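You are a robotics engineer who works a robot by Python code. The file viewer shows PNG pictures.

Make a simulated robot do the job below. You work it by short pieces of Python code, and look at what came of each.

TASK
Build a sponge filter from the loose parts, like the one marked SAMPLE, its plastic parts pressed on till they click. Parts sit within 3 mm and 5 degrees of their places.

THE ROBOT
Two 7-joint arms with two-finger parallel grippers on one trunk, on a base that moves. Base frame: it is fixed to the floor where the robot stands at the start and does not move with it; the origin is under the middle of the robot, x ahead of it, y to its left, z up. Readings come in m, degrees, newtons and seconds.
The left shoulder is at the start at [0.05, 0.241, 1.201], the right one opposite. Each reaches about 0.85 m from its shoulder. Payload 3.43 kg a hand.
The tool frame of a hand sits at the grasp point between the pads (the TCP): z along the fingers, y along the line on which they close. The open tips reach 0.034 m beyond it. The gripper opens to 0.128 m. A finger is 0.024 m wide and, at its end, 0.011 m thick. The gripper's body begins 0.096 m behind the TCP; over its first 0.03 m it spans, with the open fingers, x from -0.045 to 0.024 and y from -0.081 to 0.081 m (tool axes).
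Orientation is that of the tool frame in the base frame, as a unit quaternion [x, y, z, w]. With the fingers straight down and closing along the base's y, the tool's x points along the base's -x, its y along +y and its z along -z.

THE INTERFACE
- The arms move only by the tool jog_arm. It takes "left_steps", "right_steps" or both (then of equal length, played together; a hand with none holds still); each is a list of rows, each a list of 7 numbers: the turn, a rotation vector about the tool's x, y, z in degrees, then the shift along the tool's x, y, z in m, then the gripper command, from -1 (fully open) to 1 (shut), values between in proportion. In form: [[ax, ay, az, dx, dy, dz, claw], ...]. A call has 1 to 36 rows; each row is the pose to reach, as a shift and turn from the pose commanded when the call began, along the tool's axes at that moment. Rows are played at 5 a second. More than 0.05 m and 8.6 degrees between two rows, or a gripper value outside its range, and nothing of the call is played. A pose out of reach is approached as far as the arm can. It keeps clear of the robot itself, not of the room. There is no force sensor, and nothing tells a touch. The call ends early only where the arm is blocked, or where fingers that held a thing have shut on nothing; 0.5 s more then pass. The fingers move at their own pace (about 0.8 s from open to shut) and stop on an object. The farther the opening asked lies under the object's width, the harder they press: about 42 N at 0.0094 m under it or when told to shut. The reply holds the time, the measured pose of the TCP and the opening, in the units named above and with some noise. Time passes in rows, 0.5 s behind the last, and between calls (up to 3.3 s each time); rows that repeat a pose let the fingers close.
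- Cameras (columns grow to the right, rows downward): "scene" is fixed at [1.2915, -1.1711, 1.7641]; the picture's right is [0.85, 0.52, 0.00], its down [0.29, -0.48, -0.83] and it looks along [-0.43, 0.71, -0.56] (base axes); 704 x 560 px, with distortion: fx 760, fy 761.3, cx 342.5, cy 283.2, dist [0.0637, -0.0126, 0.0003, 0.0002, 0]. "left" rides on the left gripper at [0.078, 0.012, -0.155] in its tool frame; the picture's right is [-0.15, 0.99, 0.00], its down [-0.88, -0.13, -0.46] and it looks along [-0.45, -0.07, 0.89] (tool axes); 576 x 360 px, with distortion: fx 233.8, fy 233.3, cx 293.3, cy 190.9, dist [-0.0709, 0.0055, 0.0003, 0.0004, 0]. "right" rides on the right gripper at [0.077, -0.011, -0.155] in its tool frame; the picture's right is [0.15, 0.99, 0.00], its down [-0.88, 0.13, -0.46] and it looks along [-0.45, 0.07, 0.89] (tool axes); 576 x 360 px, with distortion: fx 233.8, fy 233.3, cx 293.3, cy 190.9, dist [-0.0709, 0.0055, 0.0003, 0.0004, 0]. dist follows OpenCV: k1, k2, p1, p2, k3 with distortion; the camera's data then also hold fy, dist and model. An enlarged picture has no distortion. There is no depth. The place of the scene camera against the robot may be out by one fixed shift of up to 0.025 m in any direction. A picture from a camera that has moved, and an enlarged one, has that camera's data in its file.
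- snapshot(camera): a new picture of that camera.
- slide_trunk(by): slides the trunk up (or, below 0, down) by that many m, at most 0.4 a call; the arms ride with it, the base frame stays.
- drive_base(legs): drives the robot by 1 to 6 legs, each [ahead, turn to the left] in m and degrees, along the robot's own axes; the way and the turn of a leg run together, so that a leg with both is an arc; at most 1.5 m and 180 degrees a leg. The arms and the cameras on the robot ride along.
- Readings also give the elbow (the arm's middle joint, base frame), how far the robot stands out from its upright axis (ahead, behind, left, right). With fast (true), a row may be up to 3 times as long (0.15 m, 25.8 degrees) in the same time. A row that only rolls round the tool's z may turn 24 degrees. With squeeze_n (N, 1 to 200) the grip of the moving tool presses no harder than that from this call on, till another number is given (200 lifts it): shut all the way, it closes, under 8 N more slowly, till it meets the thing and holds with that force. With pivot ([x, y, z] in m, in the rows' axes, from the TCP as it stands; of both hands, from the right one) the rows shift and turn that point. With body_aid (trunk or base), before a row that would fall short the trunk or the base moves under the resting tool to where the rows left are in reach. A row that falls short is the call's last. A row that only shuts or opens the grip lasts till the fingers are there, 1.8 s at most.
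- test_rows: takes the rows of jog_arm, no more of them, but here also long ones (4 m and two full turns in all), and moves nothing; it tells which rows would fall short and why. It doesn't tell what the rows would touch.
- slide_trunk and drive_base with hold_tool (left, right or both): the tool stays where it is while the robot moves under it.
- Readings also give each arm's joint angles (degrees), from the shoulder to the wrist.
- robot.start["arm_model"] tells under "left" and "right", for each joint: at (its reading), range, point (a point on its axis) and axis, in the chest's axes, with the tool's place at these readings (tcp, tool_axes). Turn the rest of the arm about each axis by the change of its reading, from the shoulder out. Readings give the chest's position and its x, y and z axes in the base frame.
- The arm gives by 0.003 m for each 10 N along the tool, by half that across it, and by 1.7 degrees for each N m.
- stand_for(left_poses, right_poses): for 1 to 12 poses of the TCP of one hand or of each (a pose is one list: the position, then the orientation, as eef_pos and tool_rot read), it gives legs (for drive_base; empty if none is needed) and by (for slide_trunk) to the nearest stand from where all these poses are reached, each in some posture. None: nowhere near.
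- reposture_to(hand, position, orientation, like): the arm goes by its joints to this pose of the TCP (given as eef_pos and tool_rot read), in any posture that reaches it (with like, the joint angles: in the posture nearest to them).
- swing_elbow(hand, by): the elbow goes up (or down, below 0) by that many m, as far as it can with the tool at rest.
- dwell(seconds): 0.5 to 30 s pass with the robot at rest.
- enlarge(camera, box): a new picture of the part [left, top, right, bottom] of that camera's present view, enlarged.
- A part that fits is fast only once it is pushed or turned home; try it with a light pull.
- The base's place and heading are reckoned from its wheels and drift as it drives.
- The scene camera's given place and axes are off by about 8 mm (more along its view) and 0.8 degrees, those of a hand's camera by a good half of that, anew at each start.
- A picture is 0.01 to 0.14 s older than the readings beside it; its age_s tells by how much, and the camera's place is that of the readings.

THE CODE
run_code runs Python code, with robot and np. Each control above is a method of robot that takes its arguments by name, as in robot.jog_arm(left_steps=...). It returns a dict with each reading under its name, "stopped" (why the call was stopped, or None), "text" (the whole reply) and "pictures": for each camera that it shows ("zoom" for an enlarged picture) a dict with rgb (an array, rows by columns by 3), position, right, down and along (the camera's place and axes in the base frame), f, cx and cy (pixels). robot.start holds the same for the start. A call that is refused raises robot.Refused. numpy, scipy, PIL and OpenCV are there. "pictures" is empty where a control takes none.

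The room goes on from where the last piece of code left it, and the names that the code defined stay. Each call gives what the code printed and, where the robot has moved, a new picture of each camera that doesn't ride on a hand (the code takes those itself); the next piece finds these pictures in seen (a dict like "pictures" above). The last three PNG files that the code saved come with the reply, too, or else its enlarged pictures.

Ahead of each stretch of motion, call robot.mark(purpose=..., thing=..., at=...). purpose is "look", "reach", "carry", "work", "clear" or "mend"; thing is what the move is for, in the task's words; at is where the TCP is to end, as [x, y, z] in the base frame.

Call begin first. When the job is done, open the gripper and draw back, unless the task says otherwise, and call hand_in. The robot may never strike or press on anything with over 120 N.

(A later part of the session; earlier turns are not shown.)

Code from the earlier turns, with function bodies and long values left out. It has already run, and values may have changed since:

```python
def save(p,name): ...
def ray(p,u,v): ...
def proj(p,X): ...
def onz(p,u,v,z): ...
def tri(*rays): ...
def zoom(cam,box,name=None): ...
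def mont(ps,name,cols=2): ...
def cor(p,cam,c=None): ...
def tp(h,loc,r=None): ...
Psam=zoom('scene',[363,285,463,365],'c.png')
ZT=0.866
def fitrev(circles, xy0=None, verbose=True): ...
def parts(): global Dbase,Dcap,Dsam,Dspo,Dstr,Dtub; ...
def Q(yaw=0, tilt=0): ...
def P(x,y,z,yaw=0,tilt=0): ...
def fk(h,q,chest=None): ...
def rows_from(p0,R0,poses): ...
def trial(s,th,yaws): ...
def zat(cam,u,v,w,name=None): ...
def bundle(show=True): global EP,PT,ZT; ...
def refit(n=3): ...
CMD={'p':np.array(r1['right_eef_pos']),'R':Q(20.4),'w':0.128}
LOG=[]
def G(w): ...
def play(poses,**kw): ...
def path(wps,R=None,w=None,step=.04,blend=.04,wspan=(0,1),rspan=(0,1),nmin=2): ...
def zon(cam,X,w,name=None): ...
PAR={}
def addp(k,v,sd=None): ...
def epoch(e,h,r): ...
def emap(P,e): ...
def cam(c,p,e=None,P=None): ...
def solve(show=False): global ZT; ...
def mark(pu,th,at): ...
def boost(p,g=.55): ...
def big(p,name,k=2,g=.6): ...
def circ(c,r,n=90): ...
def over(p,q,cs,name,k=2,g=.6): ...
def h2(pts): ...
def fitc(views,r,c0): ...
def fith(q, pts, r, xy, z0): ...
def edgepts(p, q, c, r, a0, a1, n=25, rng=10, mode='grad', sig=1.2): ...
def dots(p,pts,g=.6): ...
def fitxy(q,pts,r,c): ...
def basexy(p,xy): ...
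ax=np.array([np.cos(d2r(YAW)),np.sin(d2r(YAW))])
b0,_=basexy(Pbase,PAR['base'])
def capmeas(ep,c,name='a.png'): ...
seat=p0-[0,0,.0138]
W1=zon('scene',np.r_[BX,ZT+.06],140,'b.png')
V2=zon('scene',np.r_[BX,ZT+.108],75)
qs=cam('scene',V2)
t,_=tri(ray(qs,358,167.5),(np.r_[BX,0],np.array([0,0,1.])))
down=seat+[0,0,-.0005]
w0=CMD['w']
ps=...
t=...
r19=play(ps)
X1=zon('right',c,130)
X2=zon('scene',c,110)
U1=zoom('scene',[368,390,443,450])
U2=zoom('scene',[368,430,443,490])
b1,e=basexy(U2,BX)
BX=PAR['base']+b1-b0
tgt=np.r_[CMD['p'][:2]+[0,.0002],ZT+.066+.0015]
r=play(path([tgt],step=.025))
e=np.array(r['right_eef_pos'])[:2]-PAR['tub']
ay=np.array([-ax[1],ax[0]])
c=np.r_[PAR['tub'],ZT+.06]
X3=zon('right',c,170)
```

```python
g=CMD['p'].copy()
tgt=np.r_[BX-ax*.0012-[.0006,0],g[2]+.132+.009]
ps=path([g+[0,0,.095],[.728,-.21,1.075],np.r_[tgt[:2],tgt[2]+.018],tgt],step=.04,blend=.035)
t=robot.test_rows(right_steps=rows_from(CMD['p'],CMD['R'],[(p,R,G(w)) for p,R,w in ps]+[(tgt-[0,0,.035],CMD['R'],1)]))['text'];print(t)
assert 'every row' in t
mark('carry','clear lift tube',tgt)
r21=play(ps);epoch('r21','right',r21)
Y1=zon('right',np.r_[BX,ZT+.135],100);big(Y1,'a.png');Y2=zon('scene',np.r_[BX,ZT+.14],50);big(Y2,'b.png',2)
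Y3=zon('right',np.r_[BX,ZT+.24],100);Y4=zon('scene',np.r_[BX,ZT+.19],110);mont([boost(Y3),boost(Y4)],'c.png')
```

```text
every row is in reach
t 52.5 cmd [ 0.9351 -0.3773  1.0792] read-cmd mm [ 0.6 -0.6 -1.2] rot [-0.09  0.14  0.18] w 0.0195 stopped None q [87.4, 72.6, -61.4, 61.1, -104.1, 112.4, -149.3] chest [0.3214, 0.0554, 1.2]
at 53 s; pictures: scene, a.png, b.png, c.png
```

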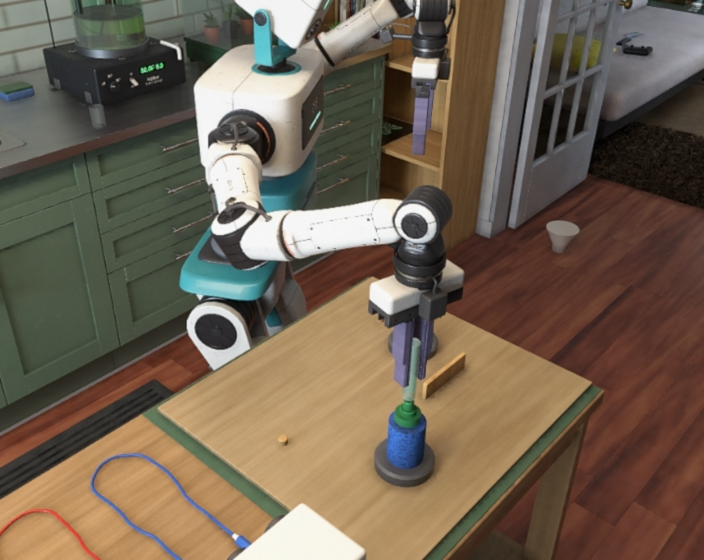

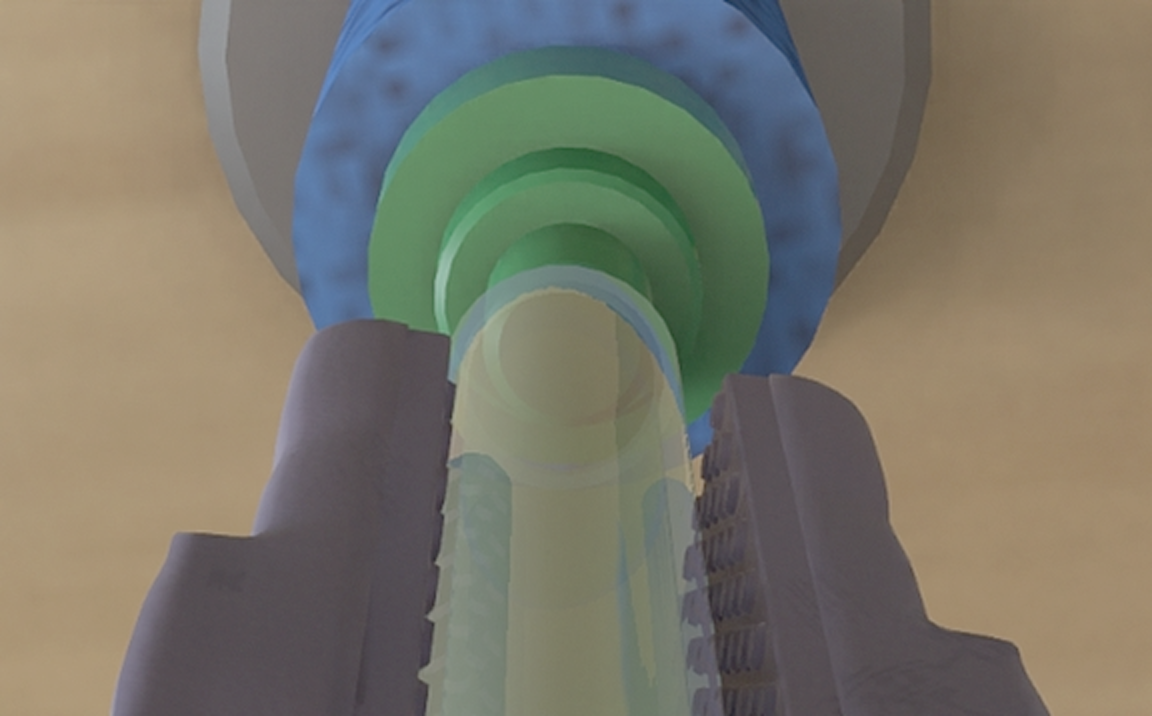

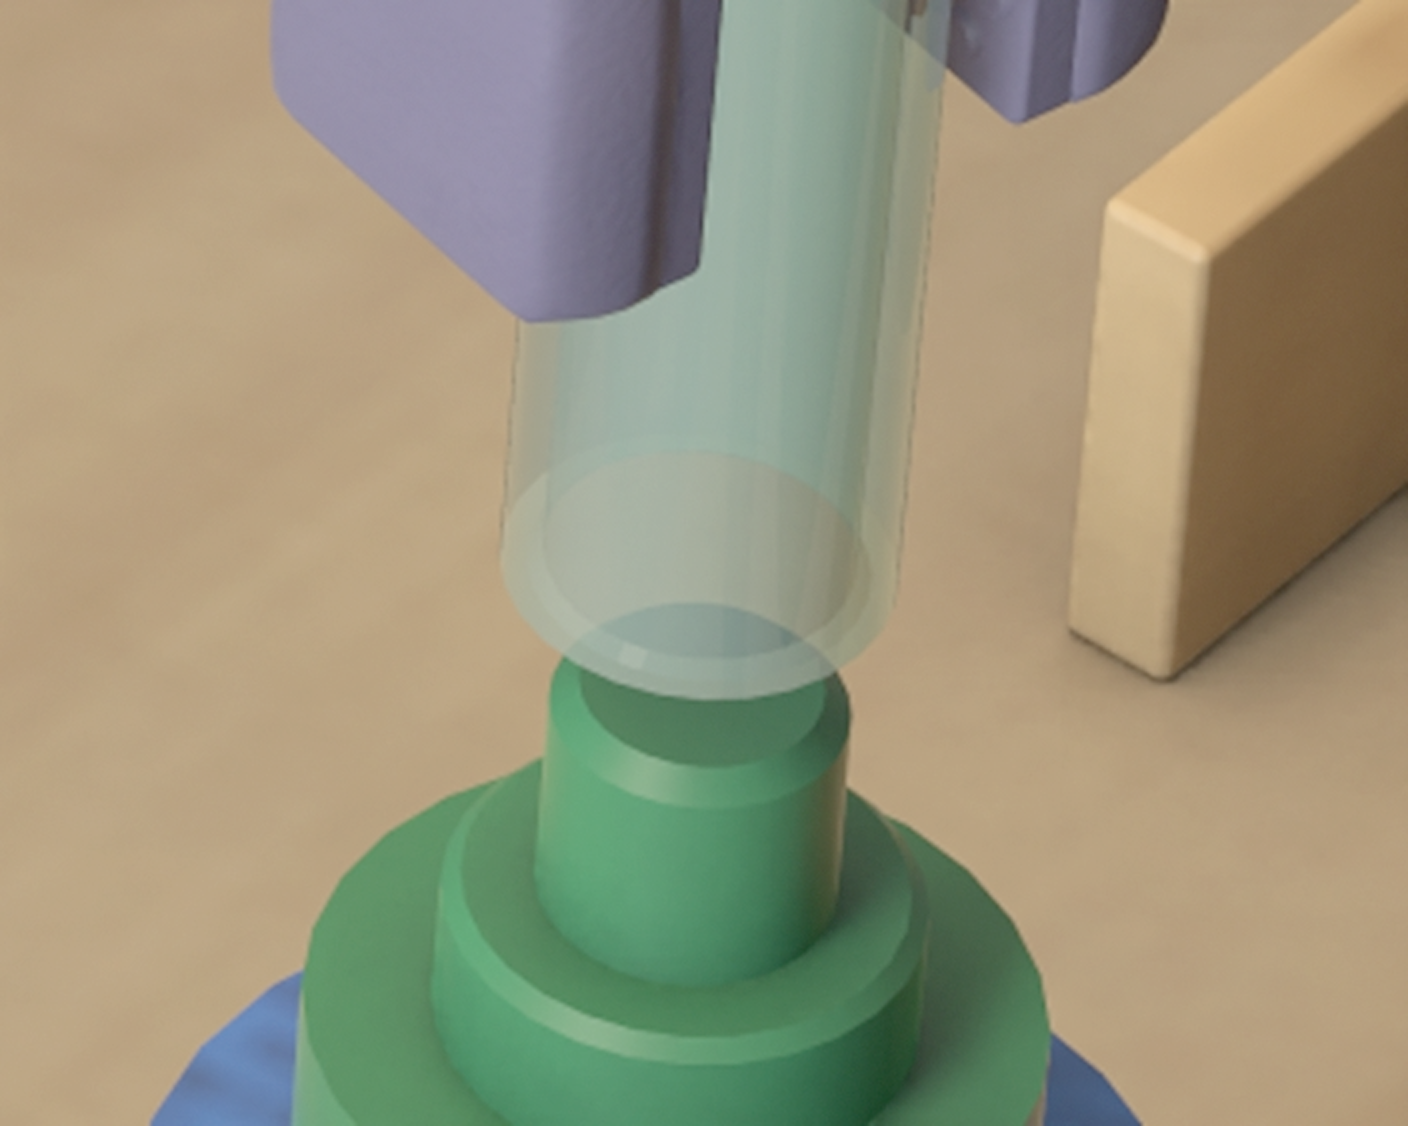

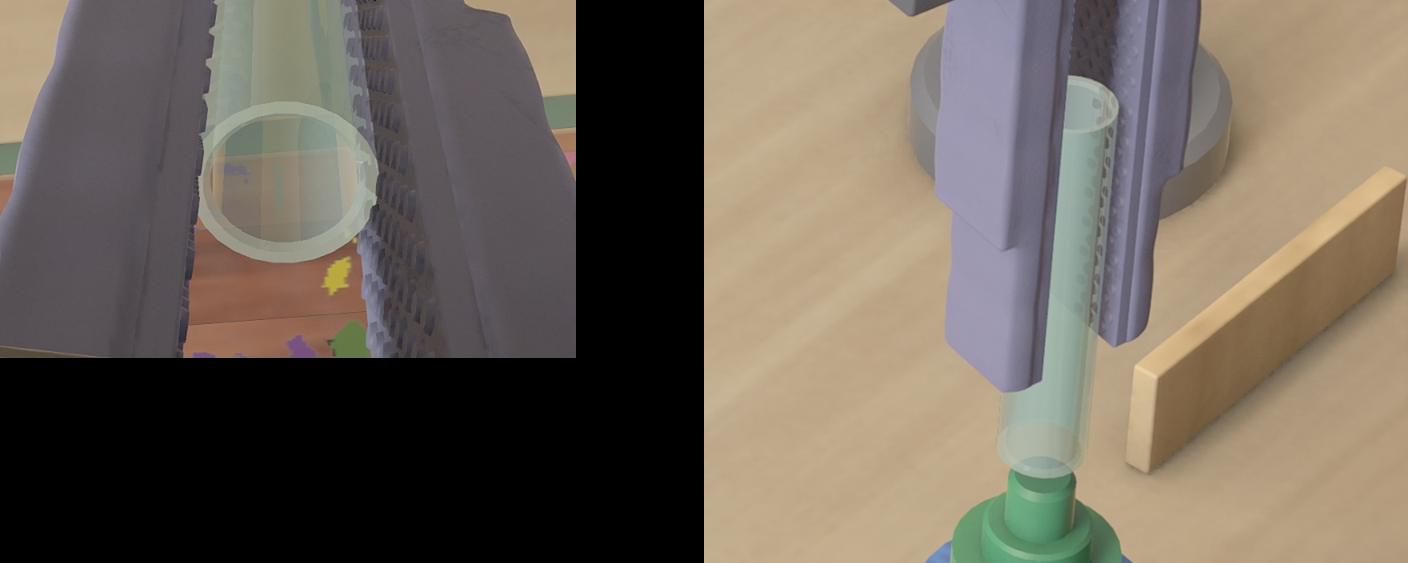

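```python
qh=cam('right',Y1,'r21');qs=cam('scene',Y2)
ct=fitc([(qs,h2([(501,560),(535,635),(610,683),(715,700),(810,684),(872,645),(897,590)])),(qh,h2([(452,345),(485,293),(525,269),(565,265),(605,272),(650,303),(677,350)]))],.0104,np.r_[BX,ZT+.14])
cp=fitc([(qs,h2([(535,875),(570,945),(630,977),(690,986),(760,976),(815,942),(838,900)])),(qh,h2([(490,278),(520,241),(570,223),(620,240),(648,278)]))],.008,np.r_[BX,ZT+.118])
top,_=tri(ray(qs,*h2([(703,684)])[0]),ray(qh,*h2([(568,352)])[0]))
print((ct-cp)*1e3,(ct-top)*1e3,_)
print('tube top',tri(ray(cam('right',Y3,'r21'),288,181),ray(cam('scene',Y4),1076-704,105)))
```

```text
[ 0.9363 -0.3785  1.0115] rms mm 0.07
[ 0.9368 -0.378   0.9892] rms mm 0.08
[-0.48922188 -0.49369279 22.25939176] [-0.53372253 -0.38832999  8.10993756] [np.float64(0.00010614037408383815), np.float64(0.0001061403740837655)]
tube top (array([ 0.9371215 , -0.37768488,  1.11111966]), [np.float64(0.0003695273151811281), np.float64(0.00036952731518084613)])
at 53 s; pictures: none, as the robot has not moved
```

```python
p0=CMD['p']+[.0004,.0004,0];seat=p0-[0,0,.0222]
mark('work','clear lift tube',seat)
r=play([(p0-[0,0,d],CMD['R'],0) for d in(.003,.0065,.0095,.013)])
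assert LOG[-1][1][2]<.002
r22=play([(p0-[0,0,d],CMD['R'],0) for d in(.016,.019,.022,.025,.028,.0312)]);epoch('r22','right',r22)
Y5=zon('right',np.r_[BX,ZT+.125],100);big(Y5,'a.png');Y6=zon('scene',np.r_[BX,ZT+.14],50);big(Y6,'b.png',2)
Y7=zon('scene',np.r_[BX,ZT+.11],200,'c.png')
```

```text
t 53.8 cmd [ 0.9355 -0.3769  1.0662] read-cmd mm [0.1 1.1 0.1] rot [-0.09  0.14  0.04] w 0.0195 stopped None q [85.4, 73.3, -61.7, 62.3, -103.0, 110.5, -148.5] chest [0.3214, 0.0554, 1.2]
t 55.3 cmd [ 0.9355 -0.3769  1.048 ] read-cmd mm [-0.5  0.8  7.5] rot [-0.16 -0.2   0.18] w 0.0195 stopped None q [83.4, 74.2, -61.8, 63.3, -102.1, 108.4, -148.1] chest [0.3194, 0.057, 1.2016]
at 55 s; pictures: scene, a.png, b.png, c.png
```

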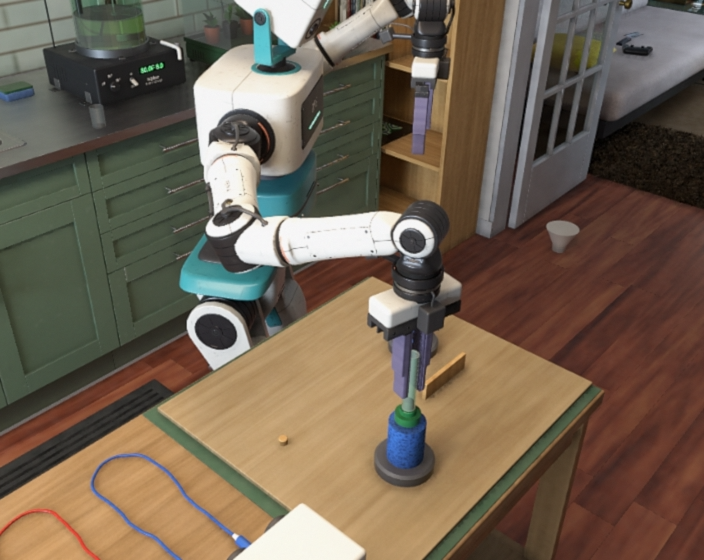

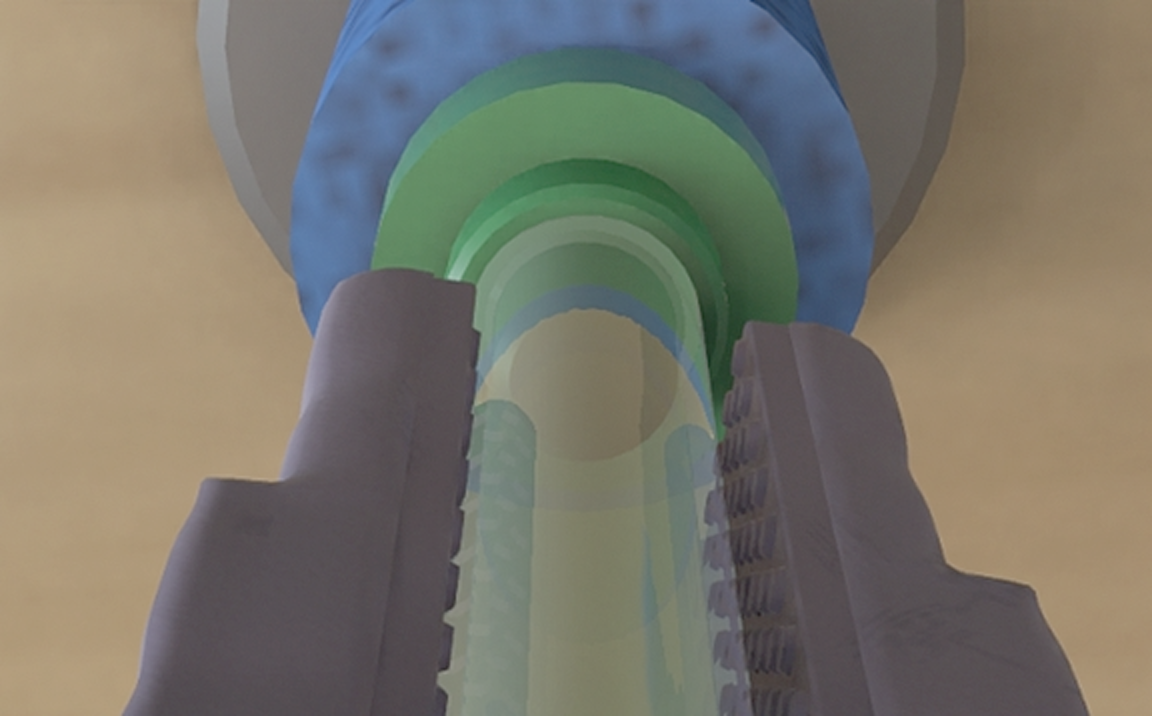

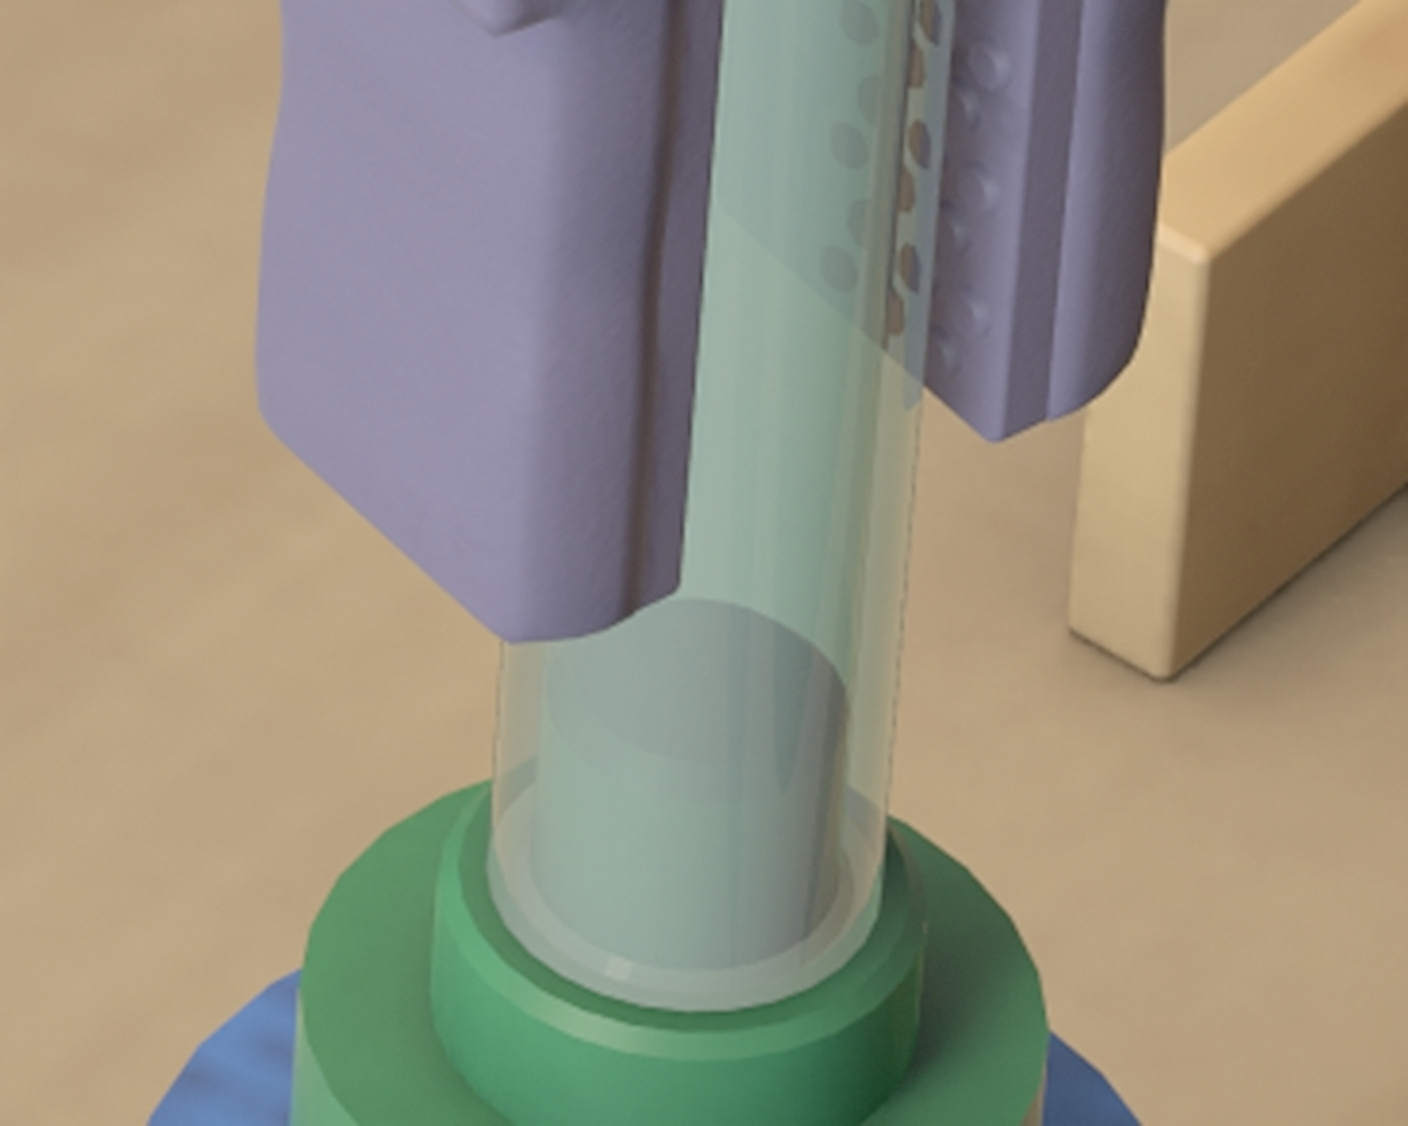

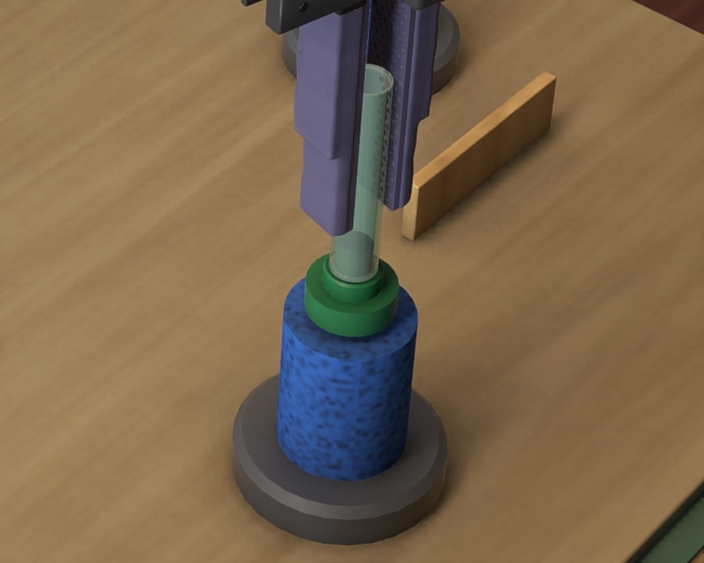

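```python
mark('work','clear lift tube',seat+[0,0,.004])
r23=play([(seat+[0,0,d],CMD['R'],0) for d in(-.004,0,.002,.004)])
Y8=zon('scene',np.r_[BX,ZT+.14],50);Y9=zon('scene',np.r_[BX,ZT+.11],200)
mont([Y6,Y8],'a.png');mont([Y7,Y9],'b.png')
```

```text
t 56.6 cmd [ 0.9355 -0.3769  1.061 ] read-cmd mm [ 0.9 -0.4 -0.8] rot [-0.09  0.14  0.04] w 0.0195 stopped None q [84.3, 73.6, -61.7, 62.3, -102.6, 109.5, -148.6] chest [0.3215, 0.0552, 1.2007]
at 57 s; pictures: scene, a.png, b.png
```

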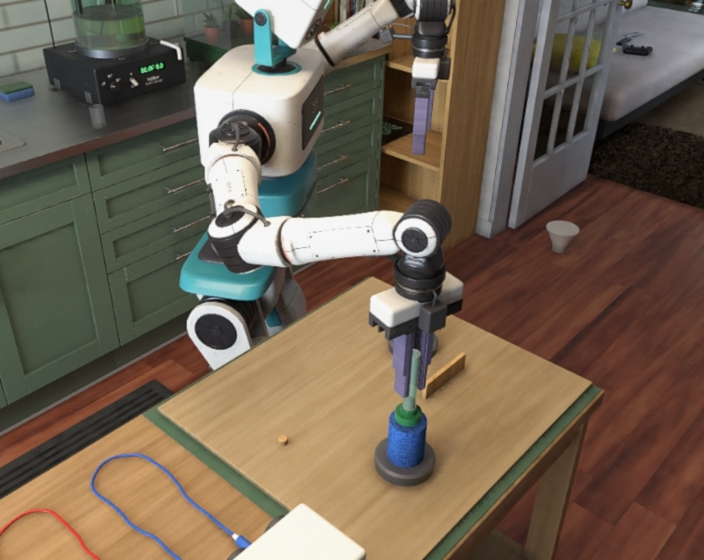

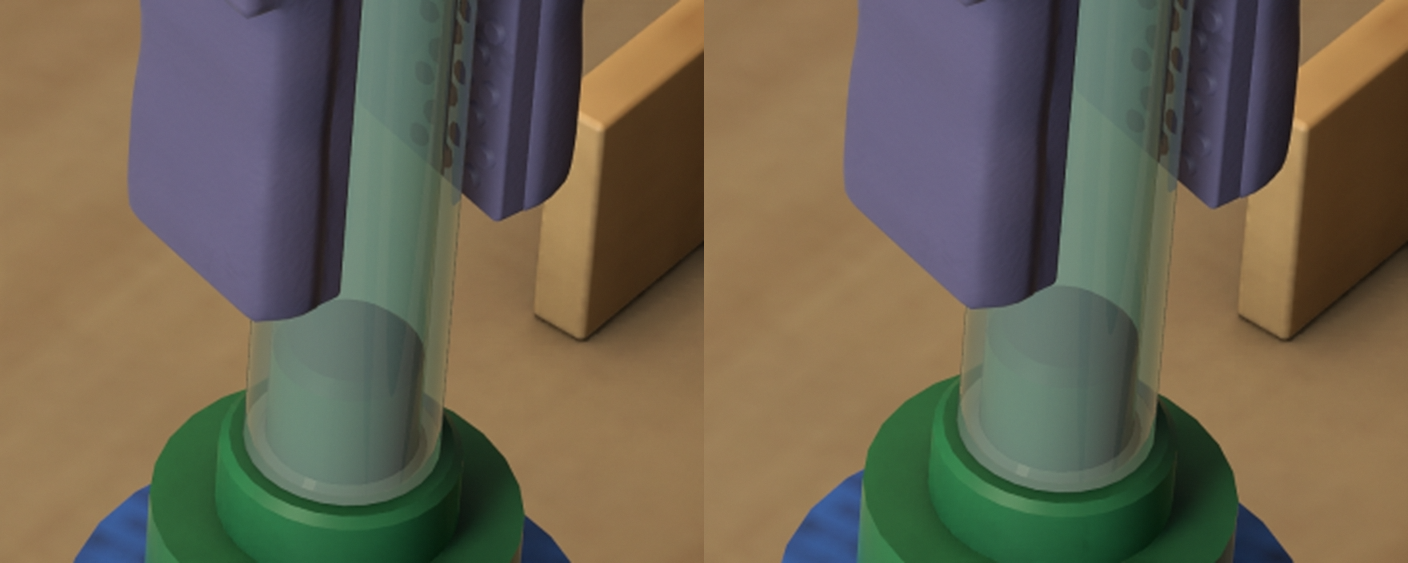

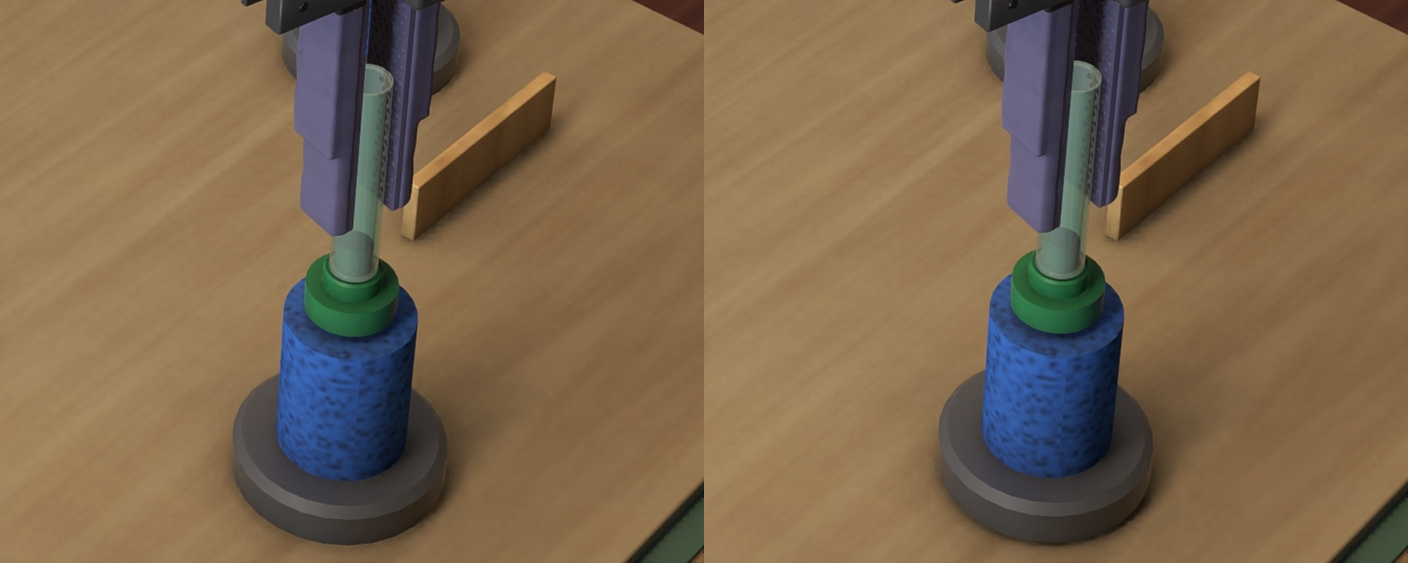

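```python
down=seat+[0,0,-.0007]
mark('carry','sponge filter',down)
r=play([(down,CMD['R'],0)])
end=np.r_[down[:2]-ax*.20+[0,-.02],1.14]
w0=CMD['w'];CMD['w']=.06;ps=[(down,CMD['R'],.06)]+path([np.r_[down[:2]-ax*.07,down[2]+.02],end],w=.128,step=.04,blend=.03,wspan=(0,.8));CMD['w']=w0
t=robot.test_rows(right_steps=rows_from(CMD['p'],CMD['R'],[(p,R,G(w)) for p,R,w in ps]))['text'];print(t)
assert 'every row' in t
mark('clear','sponge filter',end)
r24=play(ps);epoch('r24','right',r24)
U2=zoom('scene',[368,430,443,490]);b1,e=basexy(U2,BX);BX=PAR['base']+b1-b0;print(BX)
Za=zon('scene',np.r_[BX,ZT+.105],200);Zb=zon('scene',np.r_[PAR['sam'],ZT+.105],175)
for p,xy,n in((Za,BX,'a.png'),(Zb,PAR['sam'],'b.png')):
    over(p,cam('scene',p),[(np.r_[xy,ZT+.2188],.0104),(np.r_[xy,ZT+.1092],.02),(np.r_[xy,ZT+.092],.029),(np.r_[xy,ZT],.048)],n,2,.8)
Zc=zoom('scene',[363,285,463,365]);mont([Psam,Zc],'c.png')
```

```text
t 56.9 cmd [ 0.9355 -0.3769  1.0563] read-cmd mm [ 0.8 -0.5  0.2] rot [-0.09  0.14  0.18] w 0.0195 stopped None q [83.8, 73.8, -61.7, 62.8, -102.3, 109.0, -148.3] chest [0.3213, 0.0553, 1.2007]
every row is in reach
t 60.5 cmd [ 0.7542 -0.3124  1.14  ] read-cmd mm [ 2.  -1.2  0. ] rot [-0.09  0.14 -0.07] w 0.1272 stopped None q [55.5, 103.0, -28.1, 109.4, -72.6, 113.6, -120.5] chest [0.3212, 0.0565, 1.2007]
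xy [ 0.9374 -0.377 ] rms 0.09
xy [ 0.9374 -0.377 ] rms 0.1
[ 0.93744374 -0.37727385]
at 61 s; pictures: scene, a.png, b.png, c.png
```

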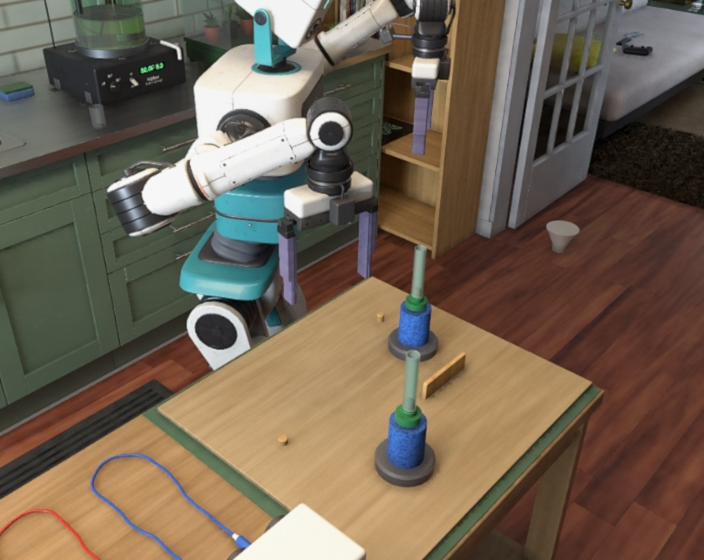

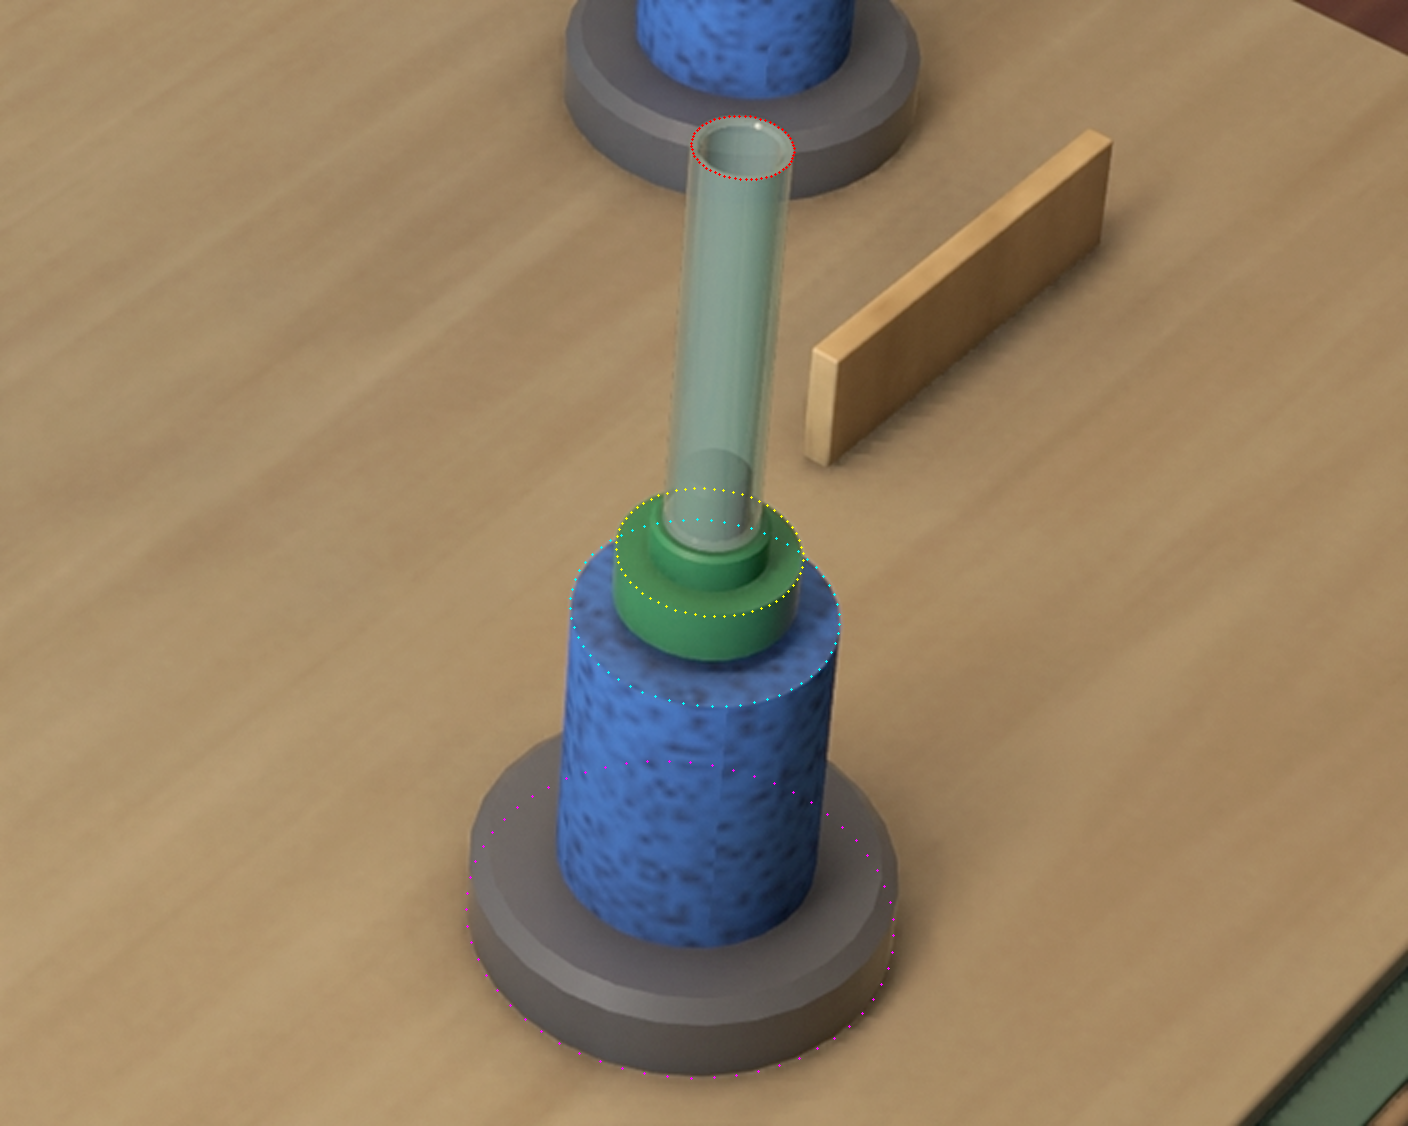

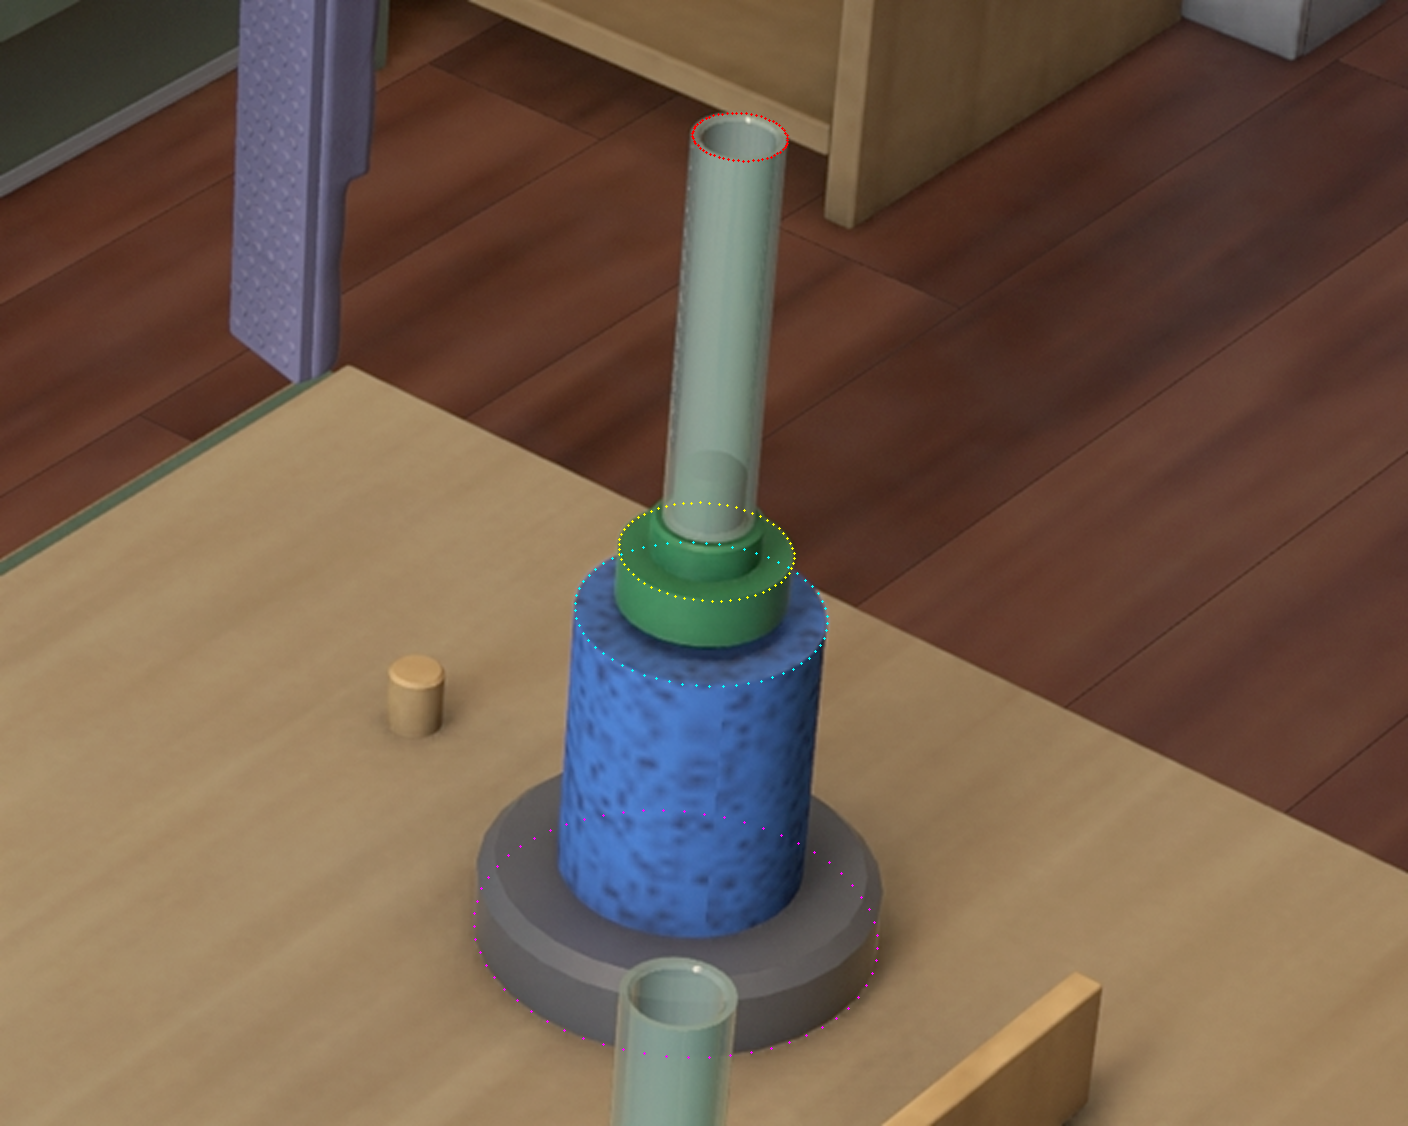

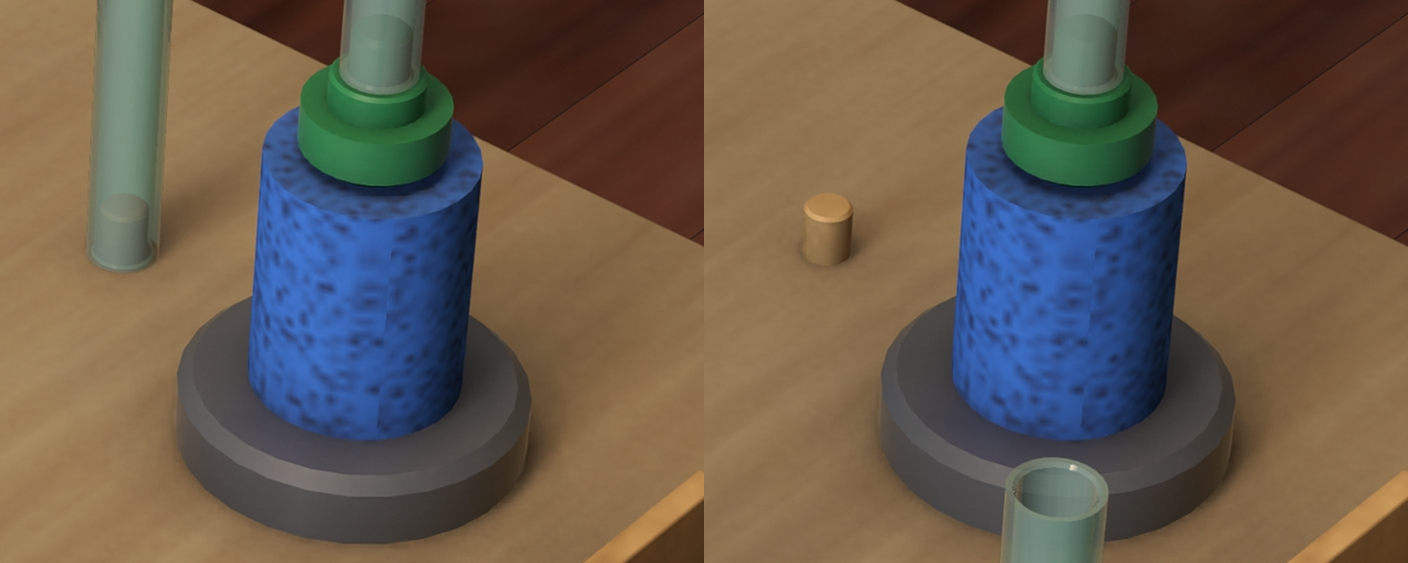

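Request:
hand_in()

```text
Handed in.
```

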